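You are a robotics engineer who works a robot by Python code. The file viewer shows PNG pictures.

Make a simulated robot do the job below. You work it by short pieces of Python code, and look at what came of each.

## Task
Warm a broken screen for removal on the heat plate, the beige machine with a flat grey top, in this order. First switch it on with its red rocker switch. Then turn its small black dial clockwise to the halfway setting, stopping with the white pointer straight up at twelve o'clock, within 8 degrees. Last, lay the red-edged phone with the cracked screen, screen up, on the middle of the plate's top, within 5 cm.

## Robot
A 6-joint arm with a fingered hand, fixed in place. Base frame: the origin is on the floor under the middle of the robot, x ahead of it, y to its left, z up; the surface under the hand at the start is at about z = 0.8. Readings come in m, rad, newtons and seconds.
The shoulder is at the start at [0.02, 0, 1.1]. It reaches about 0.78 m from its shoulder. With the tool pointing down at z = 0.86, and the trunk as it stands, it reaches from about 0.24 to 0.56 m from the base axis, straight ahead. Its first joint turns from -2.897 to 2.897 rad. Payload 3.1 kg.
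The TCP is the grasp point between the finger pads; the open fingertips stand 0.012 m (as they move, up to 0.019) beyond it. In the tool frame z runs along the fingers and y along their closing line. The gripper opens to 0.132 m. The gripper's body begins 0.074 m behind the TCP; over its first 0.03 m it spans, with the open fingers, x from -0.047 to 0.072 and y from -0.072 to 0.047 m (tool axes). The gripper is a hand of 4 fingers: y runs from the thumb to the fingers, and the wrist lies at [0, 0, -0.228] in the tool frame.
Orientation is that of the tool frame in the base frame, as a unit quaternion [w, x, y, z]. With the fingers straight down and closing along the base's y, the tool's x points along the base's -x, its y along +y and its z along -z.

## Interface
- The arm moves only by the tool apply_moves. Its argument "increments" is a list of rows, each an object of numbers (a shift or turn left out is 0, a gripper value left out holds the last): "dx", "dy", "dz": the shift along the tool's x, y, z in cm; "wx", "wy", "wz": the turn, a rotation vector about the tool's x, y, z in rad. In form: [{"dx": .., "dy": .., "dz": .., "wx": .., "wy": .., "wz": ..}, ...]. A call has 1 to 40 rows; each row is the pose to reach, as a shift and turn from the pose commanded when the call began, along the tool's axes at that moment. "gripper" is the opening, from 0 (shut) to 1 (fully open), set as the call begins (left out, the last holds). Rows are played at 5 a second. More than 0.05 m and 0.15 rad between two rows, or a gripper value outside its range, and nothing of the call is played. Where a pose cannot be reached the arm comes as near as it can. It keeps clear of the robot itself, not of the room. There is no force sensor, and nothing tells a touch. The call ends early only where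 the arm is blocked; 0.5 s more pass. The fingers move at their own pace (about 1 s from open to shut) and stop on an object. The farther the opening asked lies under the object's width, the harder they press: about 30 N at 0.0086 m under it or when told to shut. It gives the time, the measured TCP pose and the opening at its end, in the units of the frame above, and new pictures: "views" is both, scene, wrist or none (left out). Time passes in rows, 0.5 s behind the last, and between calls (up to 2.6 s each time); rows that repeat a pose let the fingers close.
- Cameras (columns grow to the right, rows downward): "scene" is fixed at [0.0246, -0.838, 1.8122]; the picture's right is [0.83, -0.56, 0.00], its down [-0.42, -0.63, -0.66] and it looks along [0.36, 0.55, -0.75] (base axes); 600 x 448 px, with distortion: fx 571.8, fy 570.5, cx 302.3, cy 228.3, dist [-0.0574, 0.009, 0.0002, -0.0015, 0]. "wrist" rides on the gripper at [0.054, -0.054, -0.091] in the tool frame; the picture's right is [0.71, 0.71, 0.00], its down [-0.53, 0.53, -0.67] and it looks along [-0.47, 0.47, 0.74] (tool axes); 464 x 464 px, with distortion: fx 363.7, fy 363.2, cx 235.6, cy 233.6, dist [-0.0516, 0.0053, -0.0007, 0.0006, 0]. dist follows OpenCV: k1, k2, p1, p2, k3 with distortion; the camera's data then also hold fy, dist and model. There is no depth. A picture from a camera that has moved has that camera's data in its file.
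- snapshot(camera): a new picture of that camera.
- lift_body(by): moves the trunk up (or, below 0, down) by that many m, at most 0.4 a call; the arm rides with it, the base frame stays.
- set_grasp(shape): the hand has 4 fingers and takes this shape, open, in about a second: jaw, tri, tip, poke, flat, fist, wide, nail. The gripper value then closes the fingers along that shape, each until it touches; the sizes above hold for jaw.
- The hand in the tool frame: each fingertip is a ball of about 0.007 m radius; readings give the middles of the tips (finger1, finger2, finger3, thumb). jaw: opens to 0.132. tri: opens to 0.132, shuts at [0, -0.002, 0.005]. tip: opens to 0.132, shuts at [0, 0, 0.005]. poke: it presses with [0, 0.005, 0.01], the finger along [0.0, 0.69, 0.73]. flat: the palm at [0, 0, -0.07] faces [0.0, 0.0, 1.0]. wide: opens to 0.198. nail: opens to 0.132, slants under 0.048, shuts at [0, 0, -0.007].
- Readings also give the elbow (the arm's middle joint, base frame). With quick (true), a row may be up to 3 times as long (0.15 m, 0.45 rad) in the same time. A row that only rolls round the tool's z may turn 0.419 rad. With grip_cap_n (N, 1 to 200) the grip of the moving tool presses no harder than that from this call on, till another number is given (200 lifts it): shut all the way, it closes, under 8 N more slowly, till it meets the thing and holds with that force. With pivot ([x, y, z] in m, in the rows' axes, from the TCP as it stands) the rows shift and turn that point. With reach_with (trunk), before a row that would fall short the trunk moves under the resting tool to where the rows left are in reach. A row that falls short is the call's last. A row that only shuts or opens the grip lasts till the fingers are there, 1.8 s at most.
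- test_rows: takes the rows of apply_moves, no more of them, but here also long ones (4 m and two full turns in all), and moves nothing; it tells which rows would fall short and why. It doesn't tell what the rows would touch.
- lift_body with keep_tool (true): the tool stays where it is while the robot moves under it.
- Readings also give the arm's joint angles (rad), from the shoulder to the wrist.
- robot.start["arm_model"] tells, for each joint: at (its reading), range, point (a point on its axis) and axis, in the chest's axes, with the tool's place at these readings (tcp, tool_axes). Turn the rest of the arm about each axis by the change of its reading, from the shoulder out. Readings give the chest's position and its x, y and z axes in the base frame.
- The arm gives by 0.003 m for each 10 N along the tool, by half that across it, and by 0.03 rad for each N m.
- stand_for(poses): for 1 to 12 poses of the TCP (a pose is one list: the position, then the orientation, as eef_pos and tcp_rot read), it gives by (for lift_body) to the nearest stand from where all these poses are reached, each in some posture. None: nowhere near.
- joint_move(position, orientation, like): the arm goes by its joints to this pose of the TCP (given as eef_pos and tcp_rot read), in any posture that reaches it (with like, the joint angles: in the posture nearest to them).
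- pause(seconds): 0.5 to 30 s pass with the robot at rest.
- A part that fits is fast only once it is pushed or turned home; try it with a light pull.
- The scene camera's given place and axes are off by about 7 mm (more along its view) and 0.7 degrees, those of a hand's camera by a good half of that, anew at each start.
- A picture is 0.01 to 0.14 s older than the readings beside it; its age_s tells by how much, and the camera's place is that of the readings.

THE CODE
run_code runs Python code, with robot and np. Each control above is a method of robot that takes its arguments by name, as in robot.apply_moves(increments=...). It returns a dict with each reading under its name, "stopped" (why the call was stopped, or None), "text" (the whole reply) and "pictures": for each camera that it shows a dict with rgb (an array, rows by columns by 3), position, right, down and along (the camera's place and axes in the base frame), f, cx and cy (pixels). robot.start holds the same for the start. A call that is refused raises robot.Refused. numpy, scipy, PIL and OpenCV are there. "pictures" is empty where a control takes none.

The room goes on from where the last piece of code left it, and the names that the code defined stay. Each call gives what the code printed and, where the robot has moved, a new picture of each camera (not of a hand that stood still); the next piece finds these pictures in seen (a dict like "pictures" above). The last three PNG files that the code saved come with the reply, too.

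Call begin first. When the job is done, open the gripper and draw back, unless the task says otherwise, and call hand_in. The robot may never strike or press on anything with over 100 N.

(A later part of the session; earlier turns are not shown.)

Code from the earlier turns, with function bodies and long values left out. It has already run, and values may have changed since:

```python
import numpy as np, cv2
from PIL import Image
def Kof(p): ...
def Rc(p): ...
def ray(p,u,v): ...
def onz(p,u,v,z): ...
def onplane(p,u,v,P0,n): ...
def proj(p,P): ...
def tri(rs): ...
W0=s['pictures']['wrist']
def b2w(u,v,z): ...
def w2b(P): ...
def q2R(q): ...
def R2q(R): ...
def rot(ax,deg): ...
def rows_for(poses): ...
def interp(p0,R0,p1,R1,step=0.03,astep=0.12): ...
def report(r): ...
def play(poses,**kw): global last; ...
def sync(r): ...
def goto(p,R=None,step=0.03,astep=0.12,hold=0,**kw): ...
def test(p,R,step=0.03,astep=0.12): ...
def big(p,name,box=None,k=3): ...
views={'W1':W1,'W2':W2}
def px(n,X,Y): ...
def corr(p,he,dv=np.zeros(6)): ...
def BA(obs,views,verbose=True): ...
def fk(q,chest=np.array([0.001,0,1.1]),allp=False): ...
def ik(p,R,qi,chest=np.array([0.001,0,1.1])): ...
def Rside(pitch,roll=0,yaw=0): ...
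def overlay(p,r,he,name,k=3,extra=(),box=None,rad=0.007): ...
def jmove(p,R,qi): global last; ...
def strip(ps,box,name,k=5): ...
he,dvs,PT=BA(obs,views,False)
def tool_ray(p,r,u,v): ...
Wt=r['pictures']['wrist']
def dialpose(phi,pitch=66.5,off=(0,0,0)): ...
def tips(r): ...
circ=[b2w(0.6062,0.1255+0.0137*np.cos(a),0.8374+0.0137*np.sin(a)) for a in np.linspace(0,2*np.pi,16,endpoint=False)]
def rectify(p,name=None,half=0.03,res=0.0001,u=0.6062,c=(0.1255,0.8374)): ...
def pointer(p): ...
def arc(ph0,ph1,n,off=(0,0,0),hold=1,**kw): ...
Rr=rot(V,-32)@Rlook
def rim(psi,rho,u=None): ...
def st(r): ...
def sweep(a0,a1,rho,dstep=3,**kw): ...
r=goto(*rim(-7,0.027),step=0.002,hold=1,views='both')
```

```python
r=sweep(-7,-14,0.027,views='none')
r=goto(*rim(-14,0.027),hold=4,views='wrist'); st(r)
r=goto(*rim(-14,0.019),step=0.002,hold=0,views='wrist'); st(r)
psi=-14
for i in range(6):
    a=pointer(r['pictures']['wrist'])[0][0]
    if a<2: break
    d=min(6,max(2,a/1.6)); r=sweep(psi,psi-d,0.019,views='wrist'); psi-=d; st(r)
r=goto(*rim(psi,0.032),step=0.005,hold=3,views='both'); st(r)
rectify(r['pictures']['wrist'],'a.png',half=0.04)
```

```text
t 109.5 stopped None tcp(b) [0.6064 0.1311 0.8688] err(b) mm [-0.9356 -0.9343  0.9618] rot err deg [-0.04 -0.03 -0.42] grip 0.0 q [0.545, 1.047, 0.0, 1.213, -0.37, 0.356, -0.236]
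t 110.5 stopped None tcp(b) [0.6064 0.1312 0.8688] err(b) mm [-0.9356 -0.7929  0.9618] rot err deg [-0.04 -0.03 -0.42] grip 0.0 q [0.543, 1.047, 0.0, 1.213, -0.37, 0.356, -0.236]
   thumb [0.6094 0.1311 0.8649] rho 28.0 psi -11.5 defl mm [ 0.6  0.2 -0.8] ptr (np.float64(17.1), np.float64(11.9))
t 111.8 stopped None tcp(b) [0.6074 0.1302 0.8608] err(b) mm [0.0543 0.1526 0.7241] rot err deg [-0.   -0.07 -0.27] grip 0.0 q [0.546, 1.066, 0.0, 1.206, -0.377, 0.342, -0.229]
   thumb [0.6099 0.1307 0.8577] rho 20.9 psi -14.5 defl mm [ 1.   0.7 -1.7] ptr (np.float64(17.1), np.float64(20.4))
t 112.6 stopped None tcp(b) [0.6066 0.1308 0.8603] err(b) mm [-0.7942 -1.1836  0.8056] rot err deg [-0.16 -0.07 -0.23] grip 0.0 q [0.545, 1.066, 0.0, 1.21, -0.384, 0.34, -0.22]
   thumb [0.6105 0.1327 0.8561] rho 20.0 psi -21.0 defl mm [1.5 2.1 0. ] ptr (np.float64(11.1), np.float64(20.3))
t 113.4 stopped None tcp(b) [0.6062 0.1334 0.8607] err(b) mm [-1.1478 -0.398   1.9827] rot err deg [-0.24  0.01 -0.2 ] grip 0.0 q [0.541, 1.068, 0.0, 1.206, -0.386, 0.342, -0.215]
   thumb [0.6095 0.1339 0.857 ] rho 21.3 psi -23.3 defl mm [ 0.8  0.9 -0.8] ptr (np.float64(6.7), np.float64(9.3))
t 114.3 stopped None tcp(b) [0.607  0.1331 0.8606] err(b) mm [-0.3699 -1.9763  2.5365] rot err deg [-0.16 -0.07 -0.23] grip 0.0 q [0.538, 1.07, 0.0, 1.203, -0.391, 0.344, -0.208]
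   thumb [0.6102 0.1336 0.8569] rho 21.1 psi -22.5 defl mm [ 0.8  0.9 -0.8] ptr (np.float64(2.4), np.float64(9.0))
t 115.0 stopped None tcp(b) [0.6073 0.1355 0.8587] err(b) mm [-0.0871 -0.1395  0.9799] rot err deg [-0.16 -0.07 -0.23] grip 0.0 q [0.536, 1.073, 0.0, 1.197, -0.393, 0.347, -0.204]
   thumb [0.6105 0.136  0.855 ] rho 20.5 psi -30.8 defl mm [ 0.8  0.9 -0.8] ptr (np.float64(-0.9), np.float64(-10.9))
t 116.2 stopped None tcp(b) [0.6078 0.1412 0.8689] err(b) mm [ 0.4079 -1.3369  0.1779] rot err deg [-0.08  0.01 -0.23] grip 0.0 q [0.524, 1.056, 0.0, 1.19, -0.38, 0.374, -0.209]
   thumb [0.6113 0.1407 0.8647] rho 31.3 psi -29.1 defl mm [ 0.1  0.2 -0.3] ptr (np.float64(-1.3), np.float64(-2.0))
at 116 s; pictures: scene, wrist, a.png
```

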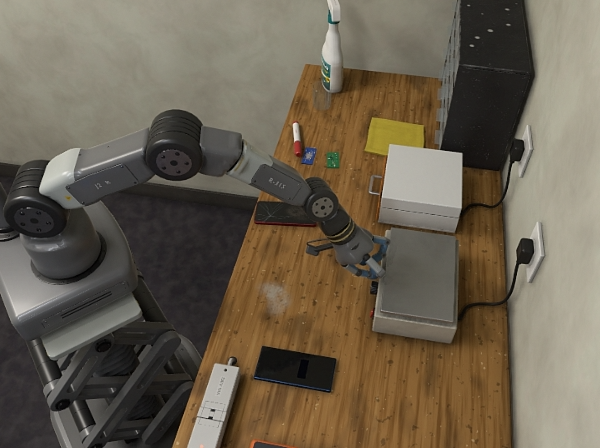

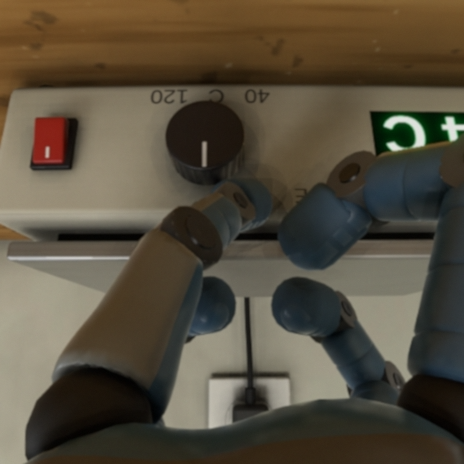

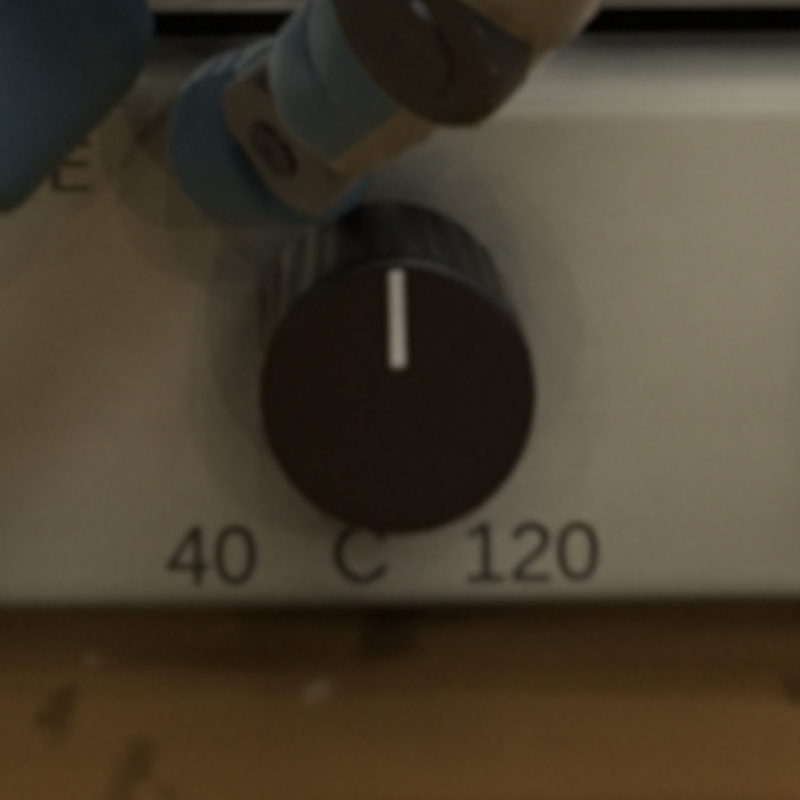

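```python
r=goto(b2w(0.57,0.15,0.90),Rr,step=0.015,views='none')
r=goto(b2w(0.52,0.19,0.93),Rr,hold=2,views='wrist'); print(pointer(r['pictures']['wrist'])[0])
Image.fromarray(r['pictures']['wrist']['rgb'][::-1,::-1]).resize((928,928),Image.BICUBIC).save('a.png')
pc=corr(Wt,he)
for nm,xy in dict(FL=(37,303),FR=(1124,288)).items(): print(nm,w2b(onz(pc,*px('x',*xy),0.876)))
pc=corr(W0,he)
for uv in [(129,55),(298,31),(300,112),(149,129)]: print(w2b(onz(pc,*uv,0.808)))
def grasp_pose(c,yaw,pitch,lat=0.0425):
    # c: midpoint between the two lower fingertips (bench coords); lat: their half spacing
    R=Rside(pitch,0,yaw); a=R@np.array([1,-1,0])/2**.5
    return b2w(*c)+a*lat-R[:,2]*0.005,R
for pitch in [25,28,30,33]:
    print(pitch,'place',*ik(*grasp_pose((0.704,0.148,0.883),0,pitch),[0.5,1.2,0,0.9,0,-0.3,2.3]))
    print(pitch,'over',*ik(*grasp_pose((0.704,0.148,0.92),0,pitch),[0.5,1.2,0,0.9,0,-0.3,2.3]))
    print(pitch,'pick',*ik(*grasp_pose((0.381,0.326,0.807),7,pitch),[-0.2,0.8,0,2,1,-0.9,1.5]))
```

```text
t 117.5 stopped None tcp(b) [0.5701 0.1498 0.8999] err(b) mm [ 0.1402 -0.1641 -0.1   ] rot err deg [-0.05  0.01 -0.16] grip 0.0 q [0.485, 0.871, 0.0, 1.436, -0.501, 0.332, -0.056]
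t 118.7 stopped None tcp(b) [0.5226 0.1899 0.9298] err(b) mm [ 2.5519 -0.0711 -0.2   ] rot err deg [-0.16 -0.07 -0.23] grip 0.0 q [0.36, 0.71, 0.0, 1.627, -0.672, 0.358, 0.216]
(np.float64(-0.8), np.float64(-6.2))
FL [0.6301 0.2665 0.876 ]
FR [0.6332 0.0482 0.876 ]
[0.4567 0.3015 0.808 ]
[0.3138 0.2828 0.808 ]
[0.3042 0.3528 0.808 ]
[0.4496 0.3702 0.808 ]
25 place [ 0.5207  1.2842 -0.      0.8914  1.0066 -0.2846  1.4818] 1.961217994790553e-14
25 over [ 0.5207  1.189   0.      0.9405  1.1515 -0.2628  1.3314] 5.5122007547197186e-14
25 pick [-0.2408  1.0669  0.      1.8961  0.9812 -1.0296  2.1921] 1.908499357019643e-12
28 place [ 0.5245  1.2974 -0.      0.8229  1.3733 -0.2346  1.1125] 4.891105957393065e-11
28 over [ 0.5244  1.2046  0.      0.8684  1.5725 -0.23    0.9079] 5.487735951286604e-10
28 pick [-0.2238  1.038   0.      1.8951  0.9907 -0.9589  2.1584] 2.730099230681929e-14
30 place [ 0.527   1.3121 -0.      0.7666  1.7021 -0.2253  0.7816] 6.139544207375196e-15
30 over [ 0.527   1.2208  0.      0.8102  1.9    -0.2363  0.5784] 2.626224707382458e-12
30 pick [-0.212   1.0202 -0.      1.8921  1.0002 -0.9113  2.133 ] 3.1988116287007284e-15
33 place [ 0.531   1.3472  0.      0.6579  2.1949 -0.2634  0.2848] 5.694265862370225e-09
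33 over [ 0.531   1.2571 -0.      0.7007  2.3226 -0.2935  0.152 ] 3.5121433078255233e-10
33 pick [-0.194   0.996   0.      1.8839  1.0201 -0.8395  2.0898] 2.3110429826635804e-14
at 119 s; pictures: scene, wrist, a.png
```

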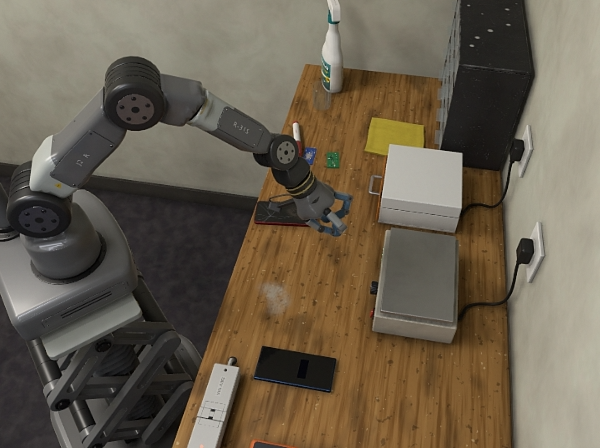

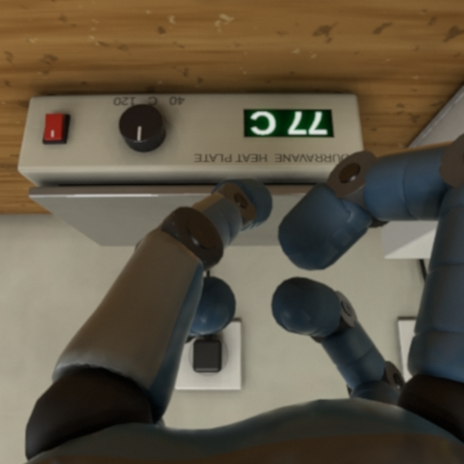

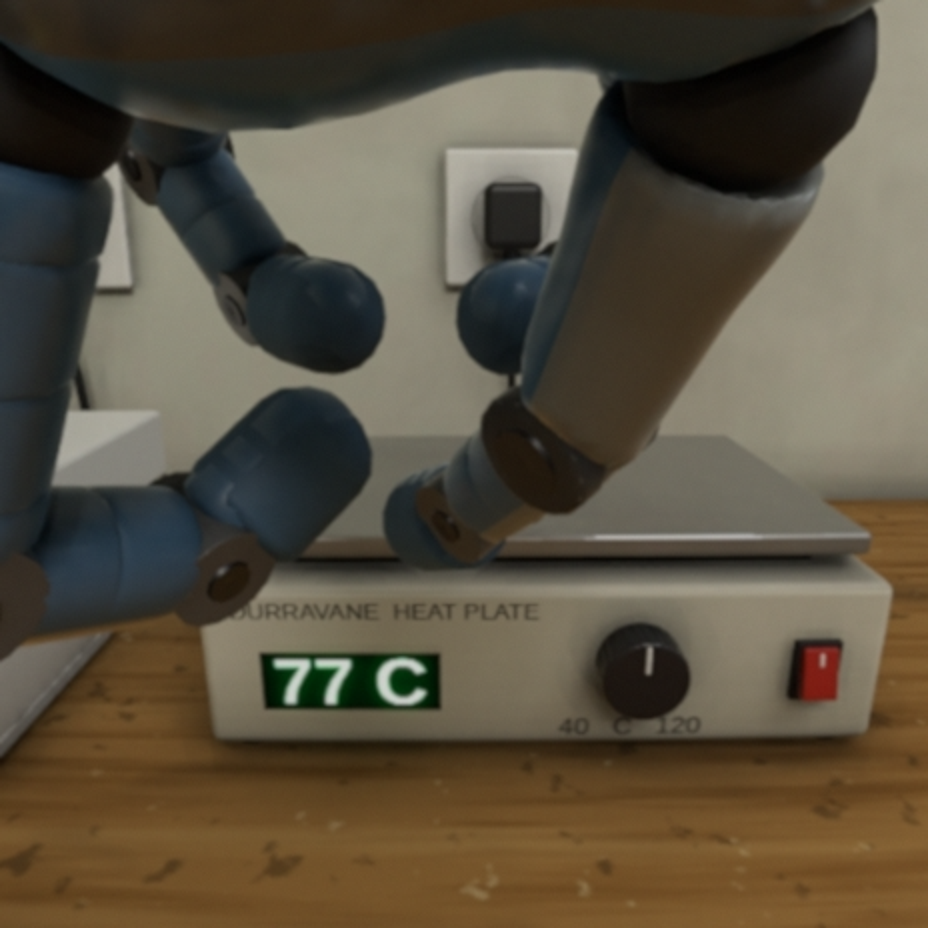

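```python
r=goto(b2w(0.48,0.21,1.02),Rr,views='none')
r=robot.set_grasp(shape='jaw')
GP=26
p,R=grasp_pose((0.40,0.30,0.98),7,GP)
r=jmove(p,R,[-0.1,0.6,0,2,1,-0.9,2.1])
r=goto(*grasp_pose((0.36,0.326,0.88),7,GP),hold=2,views='both',grip_cap_n=15)
views['P1']=r['pictures']['wrist']; big(views['P1'],'a.png',None,3)
```

```text
t 120.0 stopped None tcp(b) [0.4763 0.2102 1.0218] err(b) mm [-3.6929  0.1521  1.8   ] rot err deg [-0.16 -0.07 -0.23] grip 0.0 q [0.267, 0.445, 0.0, 1.702, -0.52, 0.557, 0.112]
ik [-0.1447  0.472   0.      2.1017  1.1536 -0.7907  1.777 ] 1.8505910729180557e-14
t 123.3 stopped None tcp(b) [0.4139 0.3012 1.0215] err(b) mm [-0.0911 -0.4954  1.1094] rot err deg [-0.02  0.17  0.13] grip 0.1318 q [-0.143, 0.466, 0.0, 2.108, 1.154, -0.792, 1.78]
t 125.1 stopped None tcp(b) [0.3722 0.3288 0.9196] err(b) mm [-1.8104  1.0818 -0.7906] rot err deg [-0.16  0.11  0.01] grip 0.1318 q [-0.291, 0.787, 0.0, 2.068, 1.101, -0.969, 2.072]
at 125 s; pictures: scene, wrist, a.png
```

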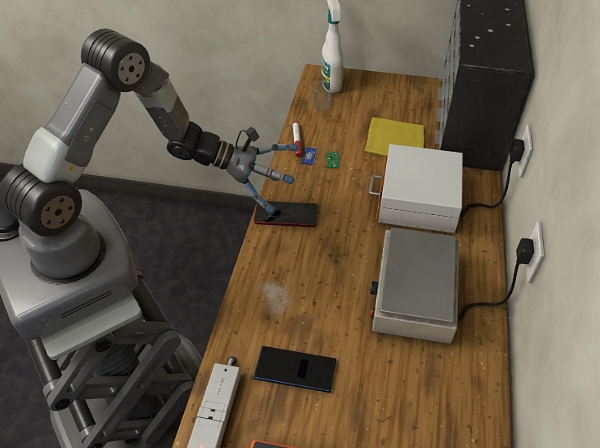

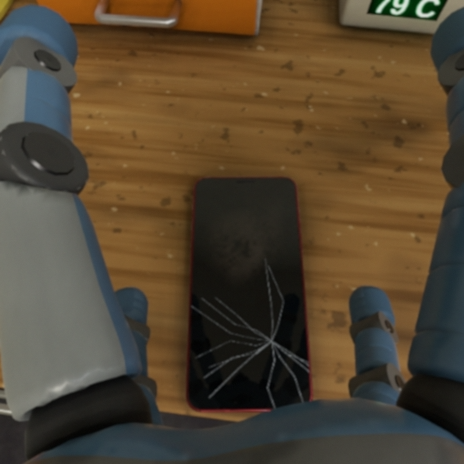

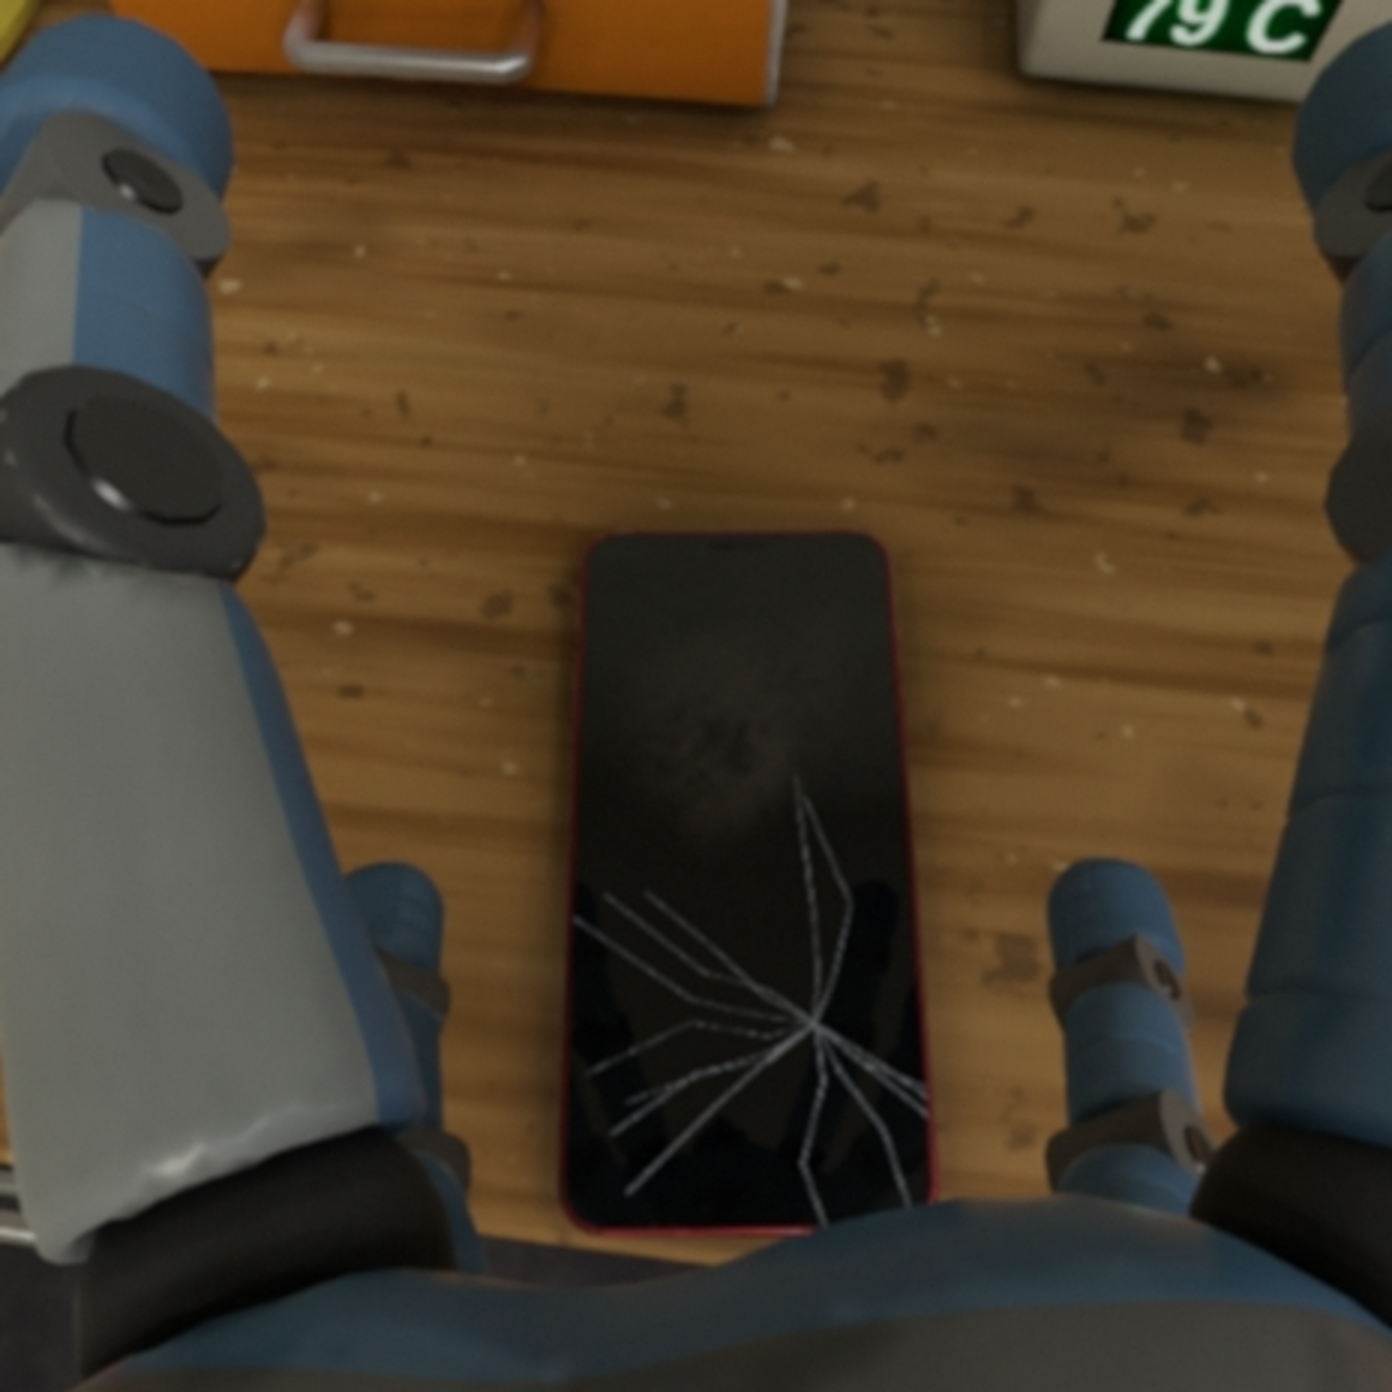

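```python
pc=corr(views['P1'],he)
E={k:[w2b(onz(pc,*px('x',*xy),0.808)) for xy in v] for k,v in dict(L=[(582,580),(562,1180)],R=[(893,580),(938,1170)],F=[(640,532),(840,531)],N=[(620,1231),(800,1231)]).items()}
for k,v in E.items(): print(k,v)
p,R=grasp_pose((0.36,0.326,0.89),7,GP)
Rs=R@rot([0,0,1],-60)
r=goto(p+b2w(0,0,0),Rs,hold=2,views='wrist'); views['P2']=r['pictures']['wrist']; big(views['P2'],'a.png',None,3)
Rs=R@rot([0,0,1],35)
r=goto(p+b2w(0,-0.02,0),Rs,hold=2,views='wrist'); views['P3']=r['pictures']['wrist']; big(views['P3'],'b.png',None,3)
```

```text
L [array([0.4376, 0.3706, 0.808 ]), array([0.3117, 0.3538, 0.808 ])]
R [array([0.4464, 0.2998, 0.808 ]), array([0.3219, 0.2838, 0.808 ])]
F [array([0.4518, 0.3592, 0.808 ]), array([0.4579, 0.3128, 0.808 ])]
N [array([0.3044, 0.3417, 0.808 ]), array([0.3084, 0.3087, 0.808 ])]
t 127.4 stopped None tcp(b) [0.3738 0.328  0.9296] err(b) mm [-0.2548  0.2333 -0.7906] rot err deg [-0.16 -0.23 -0.17] grip 0.1318 q [-0.286, 0.752, 0.0, 2.075, 1.114, -0.951, 0.991]
t 130.7 stopped None tcp(b) [0.3723 0.3091 0.9314] err(b) mm [-1.7397  1.3535  1.0094] rot err deg [0.04 0.05 0.07] grip 0.1318 q [-0.258, 0.724, 0.0, 2.154, 1.049, -0.972, 2.717]
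at 131 s; pictures: scene, wrist, a.png, b.png
```

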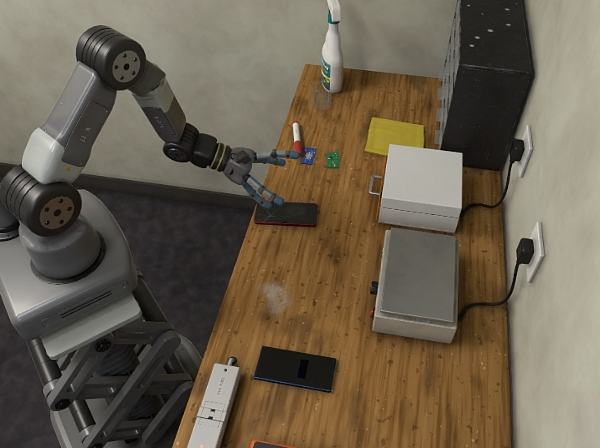

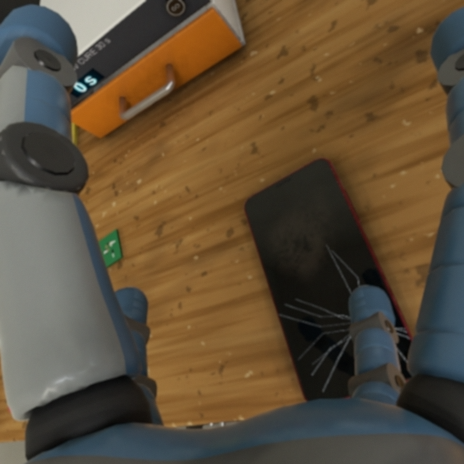

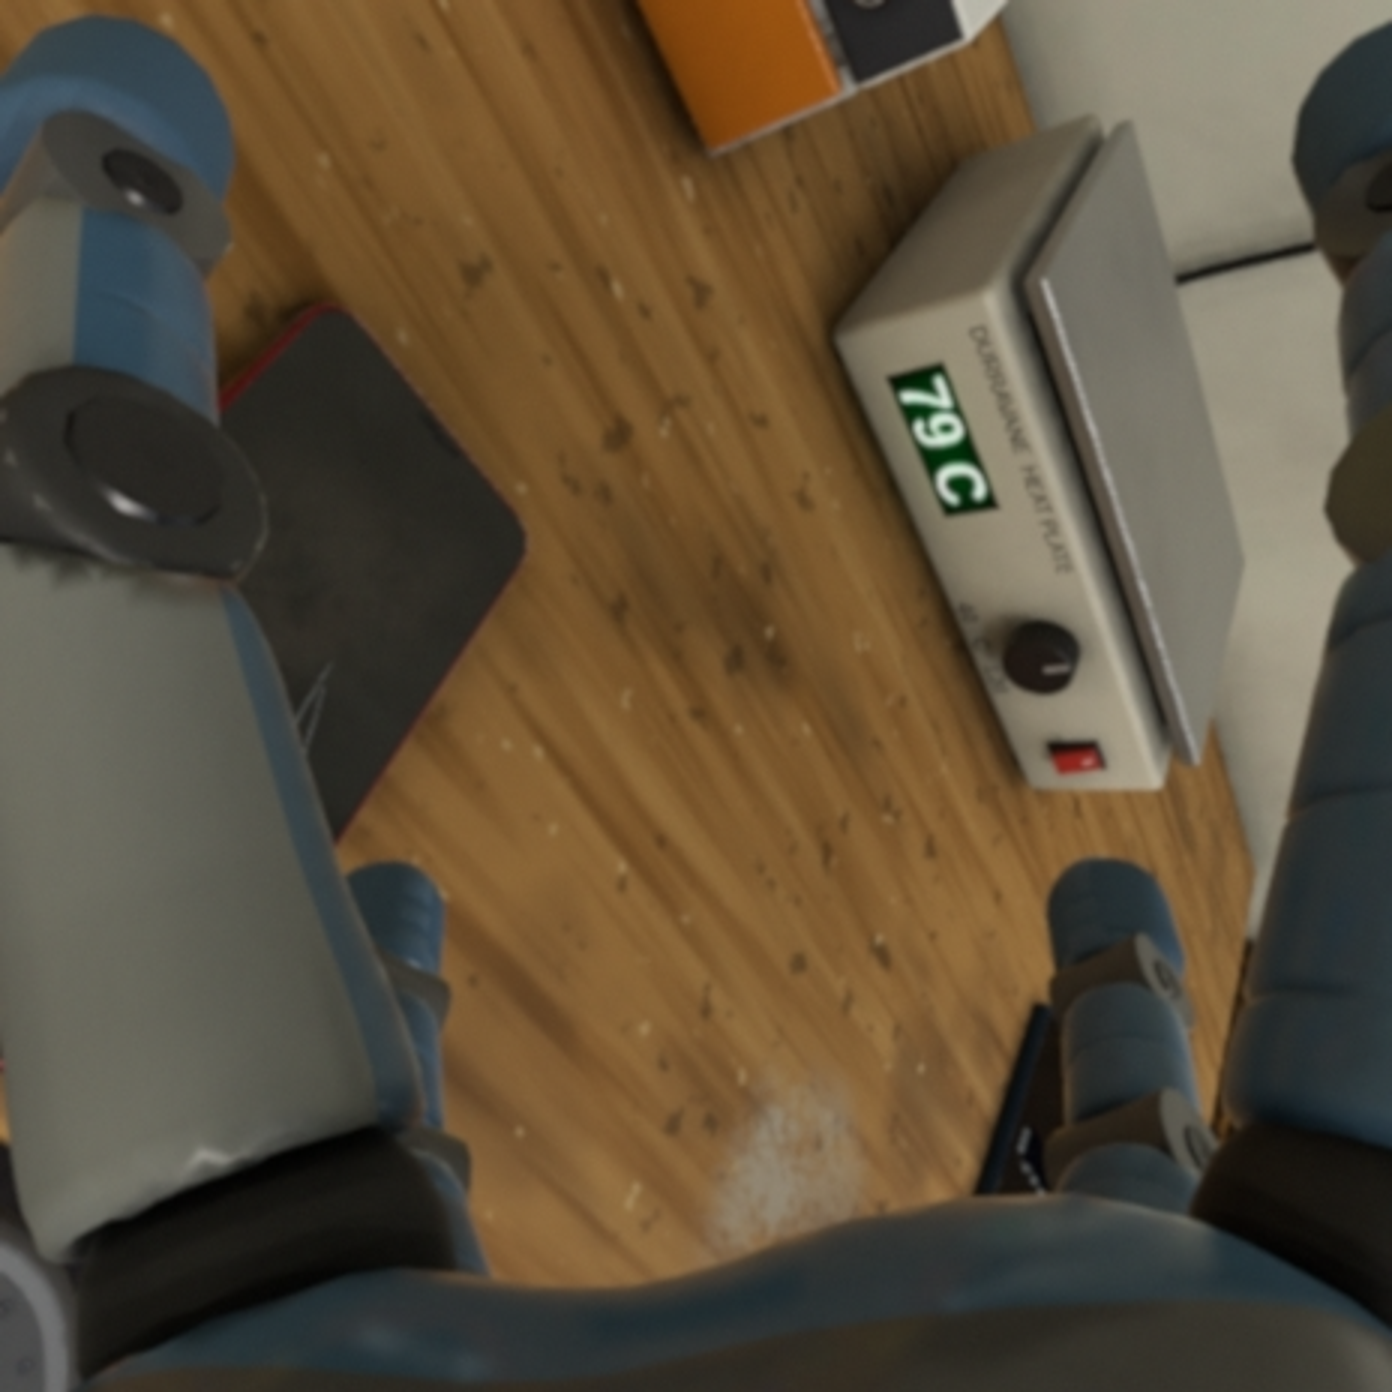

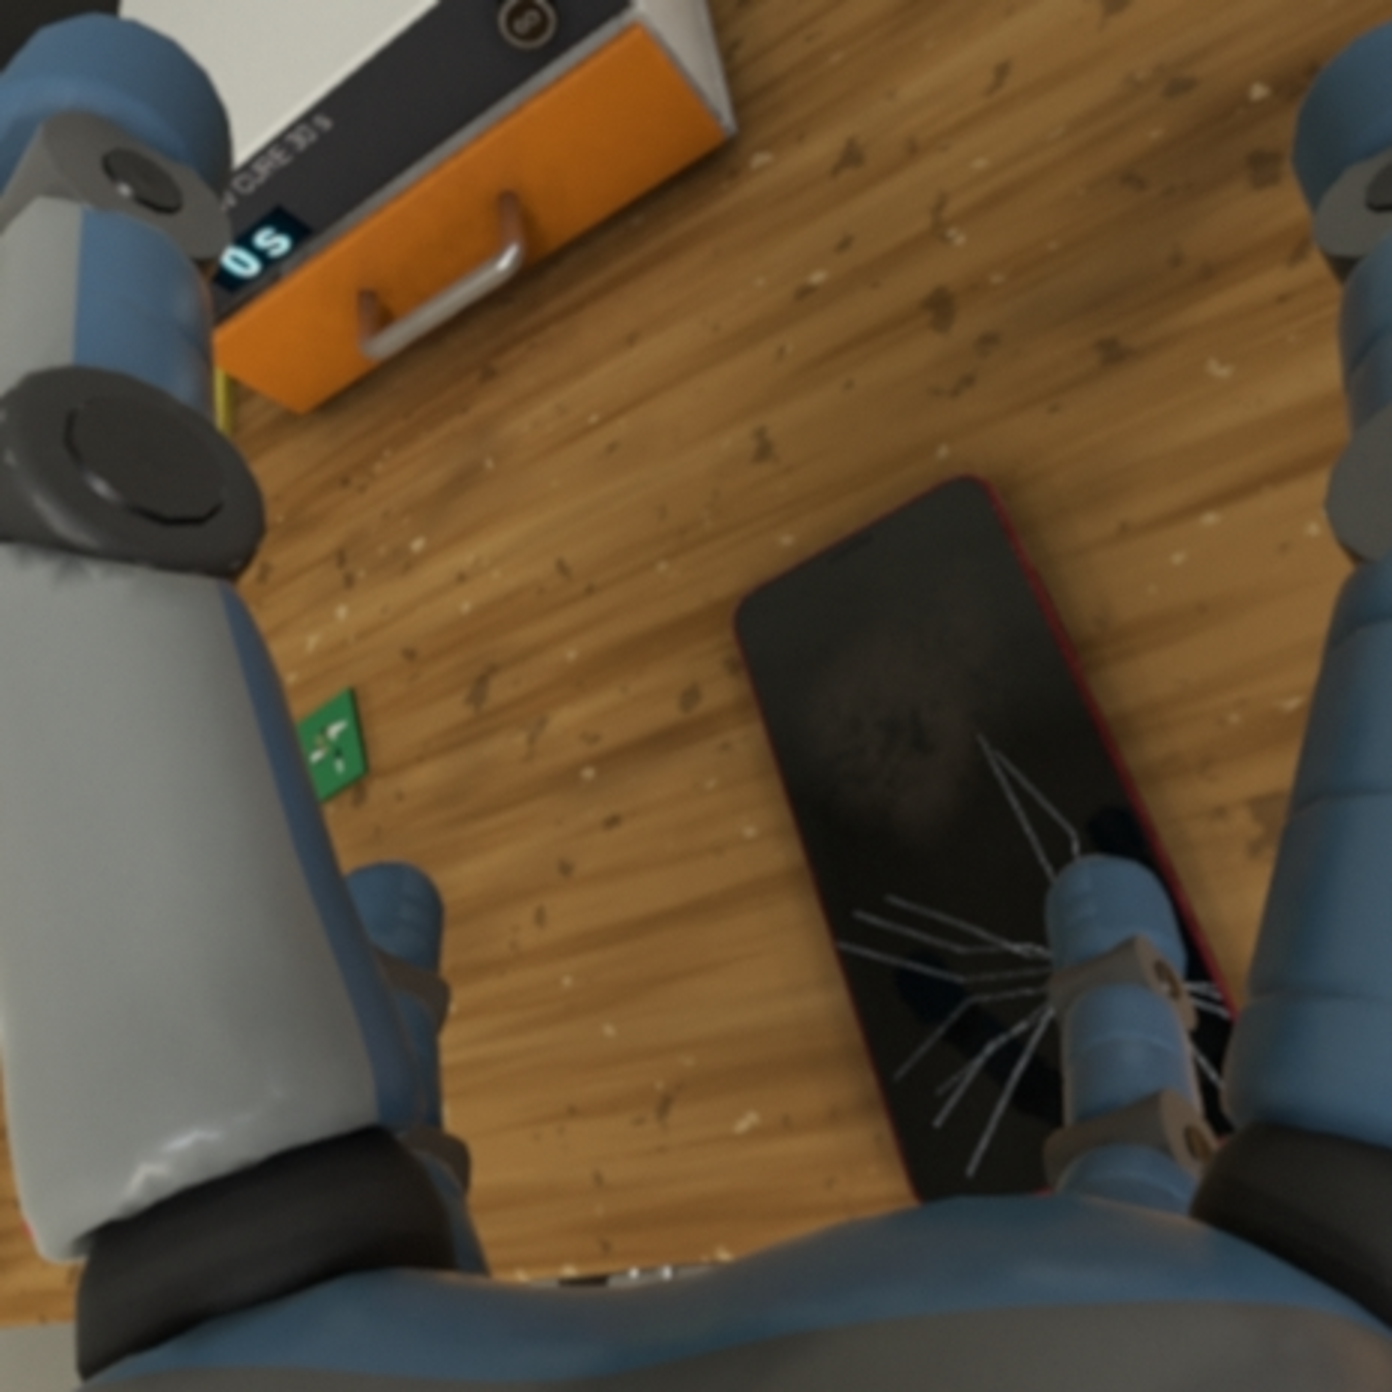

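```python
raw2={'c1':dict(P1=(796,775),P2=(333,660),P3=(977,732)),'c2':dict(P1=(646,891),P3=(886,898)),'c3':dict(P1=(605,894),P3=(854,914)),'c4':dict(P1=(627,1194),P3=(969,1175)),
'd1':dict(P1=(849,503),P2=(521,488),P3=(942,451)),'d2':dict(P1=(664,503),P2=(402,336),P3=(788,540)),'d3':dict(P1=(510,768),P3=(750,832)),'d4':dict(P1=(344,628),P3=(588,772)),'d5':dict(P1=(1128,732),P2=(552,828),P3=(1289,704)),'d6':dict(P1=(1052,682),P2=(537,750),P3=(1211,518))}
for k,d in raw2.items():
    P,e=tri([ray(corr(views[n],he),*px(n,*xy)) for n,xy in d.items()]); print(k,w2b(P),np.array(e)*1000)
L,Rr_,F,N=[np.array(E[k])[:,:2] for k in 'LRFN']
d=(L[0]-L[1])+(Rr_[0]-Rr_[1]); d/=np.linalg.norm(d); nn=np.array([-d[1],d[0]])
print('yaw',np.degrees(np.arctan2(d[1],d[0])),'width',(L@nn).mean()-(Rr_@nn).mean(),'len',(F@d).mean()-(N@d).mean())
PC=d*((F@d).mean()+(N@d).mean())/2+nn*((L@nn).mean()+(Rr_@nn).mean())/2; PYAW=np.degrees(np.arctan2(d[1],d[0])); print(PC)
```

```text
c1 [0.3974 0.3177 0.809 ] [0.9115 0.2275 1.1374]
c2 [0.3688 0.3458 0.8087] [0.7701 0.7701]
c3 [0.3674 0.3541 0.8077] [0.7988 0.7988]
c4 [0.312  0.3413 0.8077] [1.1966 1.1966]
d1 [0.4712 0.3106 0.7999] [0.1571 0.7881 0.9144]
d2 [0.4664 0.3552 0.7987] [0.6724 0.6594 0.7257]
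d3 [0.3952 0.381  0.797 ] [0.8514 0.8514]
d4 [0.4253 0.4273 0.796 ] [0.9564 0.9564]
d5 [0.3928 0.2627 0.8357] [10.9006  8.4063 14.7563]
d6 [0.4299 0.2607 0.7991] [0.4679 0.3561 0.812 ]
yaw 7.455751320589988 width 0.07101791576632896 len 0.14859199471823364
[0.3811 0.3272]
at 131 s; pictures: none, as the robot has not moved
```

```python
def latof(g): return (g*0.132+0.014)/2/2**.5
def gp(z,g,c=None,yaw=None):
    c=PC if c is None else c
    return grasp_pose((c[0],c[1],z),PYAW if yaw is None else yaw,GP,latof(g))
def st2(r):
    T=tips(r); dd=np.array([np.cos(np.radians(PYAW)),np.sin(np.radians(PYAW))]); nn=np.array([-dd[1],dd[0]])
    for i in (1,2): print('   f%d along %.1f lat %.1f z %.1f'%(i+1,(T[i,:2]-PC)@dd*1000,(T[i,:2]-PC)@nn*1000,(T[i,2]-0.8)*1000),r['fingertips'][i],end='')
    print()
r=goto(*gp(0.86,0.92),gripper=0.92,views='none')
r=goto(*gp(0.825,0.92),step=0.01,hold=1,views='none'); st2(r)
r=goto(*gp(0.812,0.92),step=0.004,hold=2,views='both'); st2(r)
big(r['pictures']['wrist'],'a.png',None,3); big(r['pictures']['scene'],'b.png',(210,150,340,250),9)
```

```text
t 132.4 stopped None tcp(b) [0.397  0.3289 0.905 ] err(b) mm [-0.4444 -0.3727 -0.2309] rot err deg [-0.21  0.26 -0.22] grip 0.1194 q [-0.227, 0.855, 0.0, 1.995, 1.028, -0.949, 2.075]
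t 133.7 stopped None tcp(b) [0.3969 0.3296 0.8705] err(b) mm [-0.5151  0.2637  0.2691] rot err deg [-0.2   0.2  -0.08] grip 0.1194 q [-0.227, 0.97, 0.0, 1.944, 0.991, -0.984, 2.143]
   f2 along -0.5 lat -47.1 z 25.5 [-0.0003, 0.0673, 0.0051]   f3 along -0.8 lat 47.7 z 25.7 [-0.0672, 0.0001, 0.0043]
t 134.9 stopped None tcp(b) [0.3986 0.329  0.8578] err(b) mm [ 1.182  -0.302   0.5691] rot err deg [-0.2   0.2  -0.08] grip 0.1194 q [-0.227, 1.018, 0.0, 1.92, 0.977, -0.997, 2.166]
   f2 along 1.1 lat -47.9 z 12.8 [-0.0003, 0.0673, 0.0051]   f3 along 0.8 lat 46.9 z 13.0 [-0.0672, 0.0001, 0.0043]
at 135 s; pictures: scene, wrist, a.png, b.png
```

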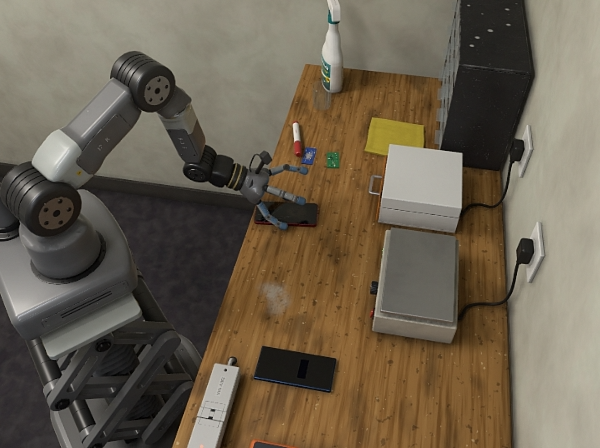

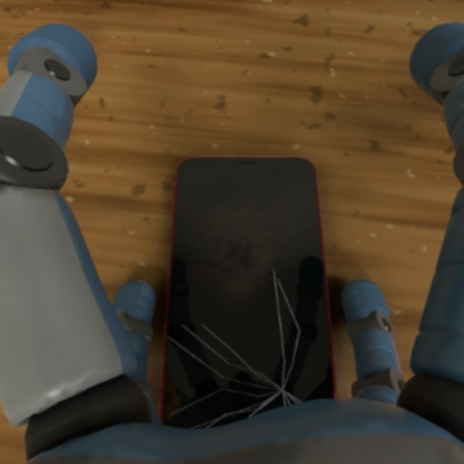

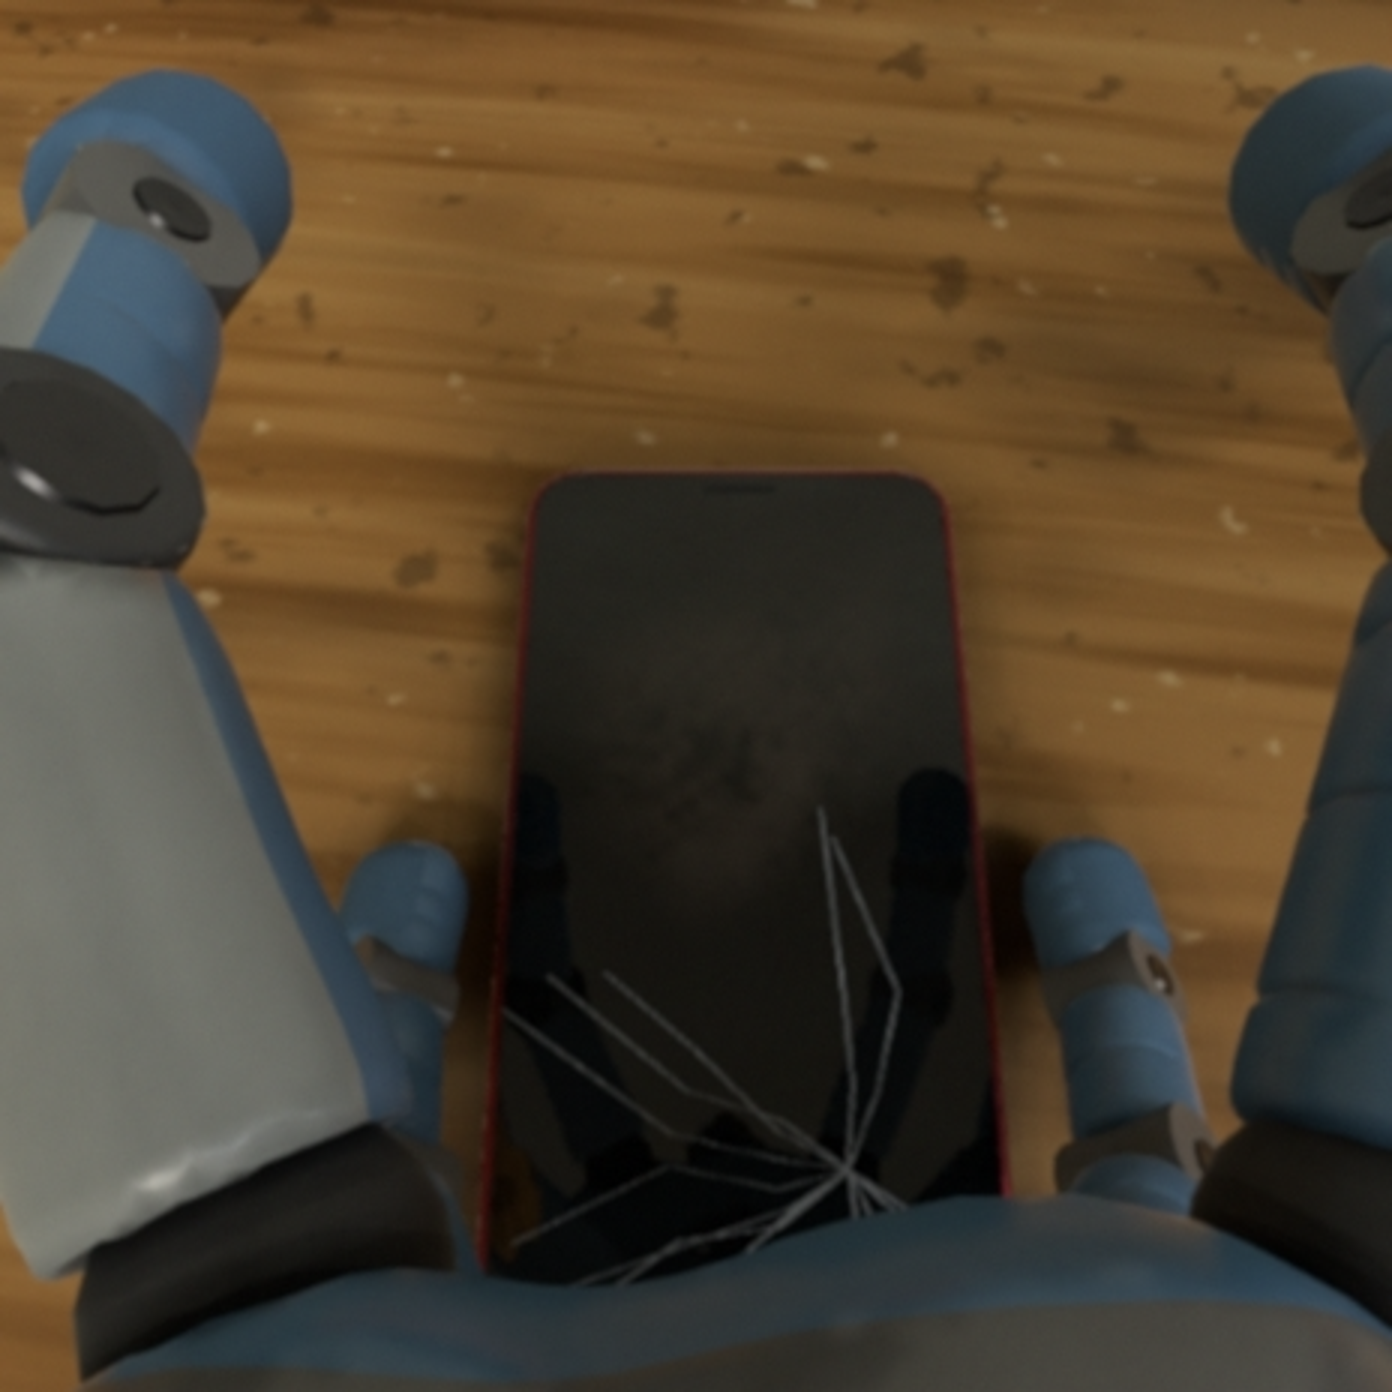

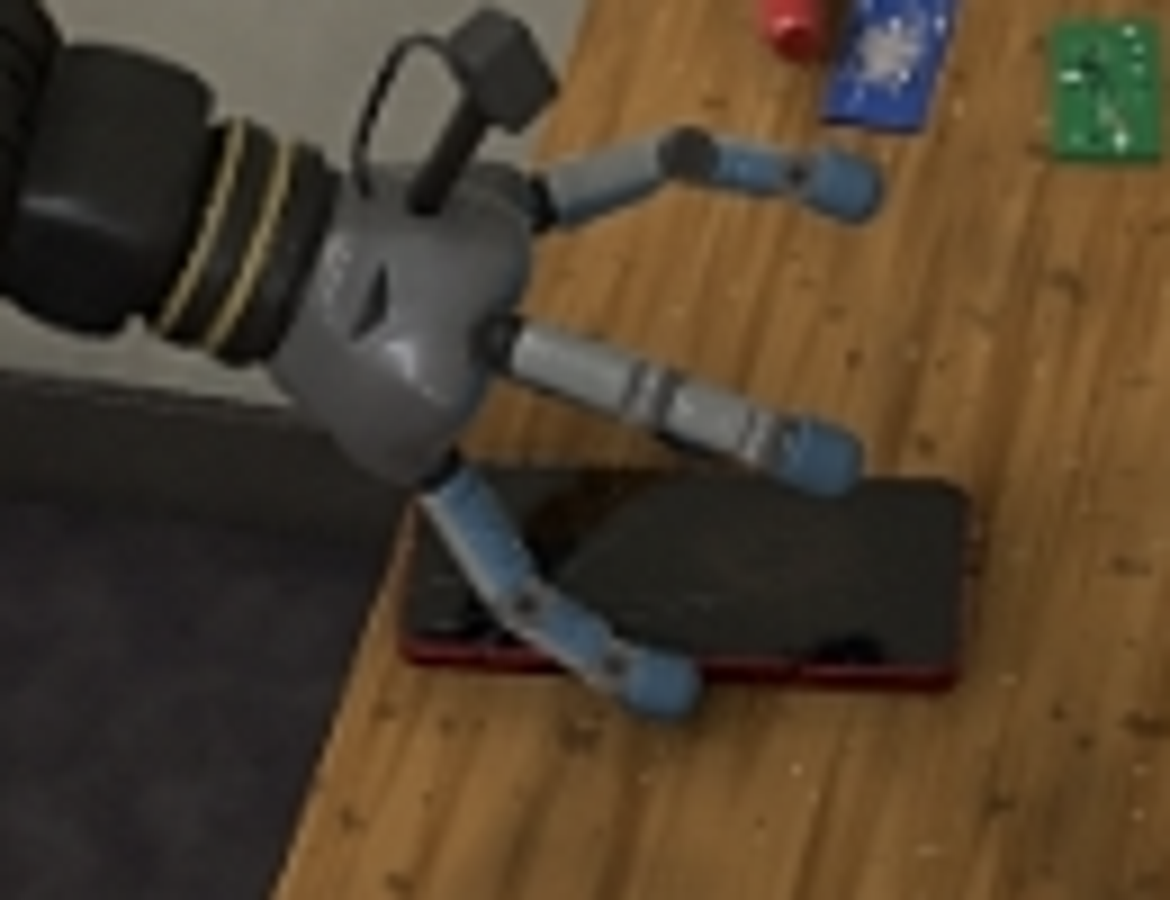

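```python
PC=PC+nn*0.0007
for z in [0.809,0.8075,0.806]:
    r=goto(*gp(z,0.92),step=0.001,hold=1,views='none'); st2(r)
for g in [0.89,0.86,0.83]:
    r=goto(*gp(0.8063,g),gripper=g,hold=3,views='wrist'); st2(r)
big(r['pictures']['wrist'],'a.png',(90,230,410,400),5)
```

```text
t 136.0 stopped None tcp(b) [0.3976 0.3293 0.8555] err(b) mm [ 0.2829 -0.7132  1.2691] rot err deg [-0.2   0.2  -0.08] grip 0.1194 q [-0.227, 1.026, 0.0, 1.913, 0.977, -0.998, 2.168]
   f2 along 0.1 lat -48.2 z 10.5 [-0.0003, 0.0673, 0.0051]   f3 along -0.1 lat 46.6 z 10.7 [-0.0672, 0.0001, 0.0043]
t 136.9 stopped None tcp(b) [0.3972 0.3292 0.8526] err(b) mm [-0.1414 -0.8546 -0.1309] rot err deg [-0.13  0.13 -0.02] grip 0.1194 q [-0.227, 1.033, 0.0, 1.908, 0.976, -0.998, 2.171]
   f2 along -0.3 lat -48.2 z 7.5 [-0.0003, 0.0673, 0.0051]   f3 along -0.6 lat 46.6 z 7.9 [-0.0672, 0.0001, 0.0043]
t 137.8 stopped None tcp(b) [0.3971 0.3294 0.8524] err(b) mm [-0.2121 -0.6425  1.1691] rot err deg [-0.13  0.13 -0.02] grip 0.1205 q [-0.227, 1.035, 0.0, 1.904, 0.977, -0.997, 2.169]
   f2 along -0.3 lat -48.0 z 7.3 [-0.0003, 0.0673, 0.0051]   f3 along 1.4 lat 46.0 z 7.5 [-0.0661, 0.0001, 0.0062]
t 139.1 stopped None tcp(b) [0.3984 0.3308 0.8515] err(b) mm [1.6693 0.8514 1.2275] rot err deg [ 0.12  0.27 -0.17] grip 0.1157 q [-0.229, 1.042, 0.0, 1.899, 0.977, -1.002, 2.169]
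   f2 along 2.1 lat -45.6 z 8.3 [0.0002, 0.065, 0.0048]   f3 along 2.4 lat 47.4 z 7.9 [-0.0655, -0.0008, 0.0051]
t 140.4 stopped None tcp(b) [0.3967 0.3301 0.8503] err(b) mm [0.5808 0.2239 1.2859] rot err deg [-0.06  0.27  0.04] grip 0.1122 q [-0.23, 1.042, 0.0, 1.904, 0.976, -1.005, 2.176]
   f2 along 0.0 lat -45.9 z 7.0 [0.0002, 0.065, 0.0048]   f3 along 1.1 lat 45.1 z 7.0 [-0.0639, 0.0003, 0.0054]
t 141.7 stopped None tcp(b) [0.3961 0.3314 0.8498] err(b) mm [0.6236 1.5763 2.0443] rot err deg [ 0.13  0.13 -0.11] grip 0.1067 q [-0.232, 1.045, 0.0, 1.902, 0.977, -1.005, 2.175]
   f2 along 0.8 lat -43.7 z 7.5 [0.0004, 0.0634, 0.0052]   f3 along 0.6 lat 45.0 z 8.7 [-0.0615, -0.0002, 0.0045]
at 142 s; pictures: scene, wrist, a.png
```

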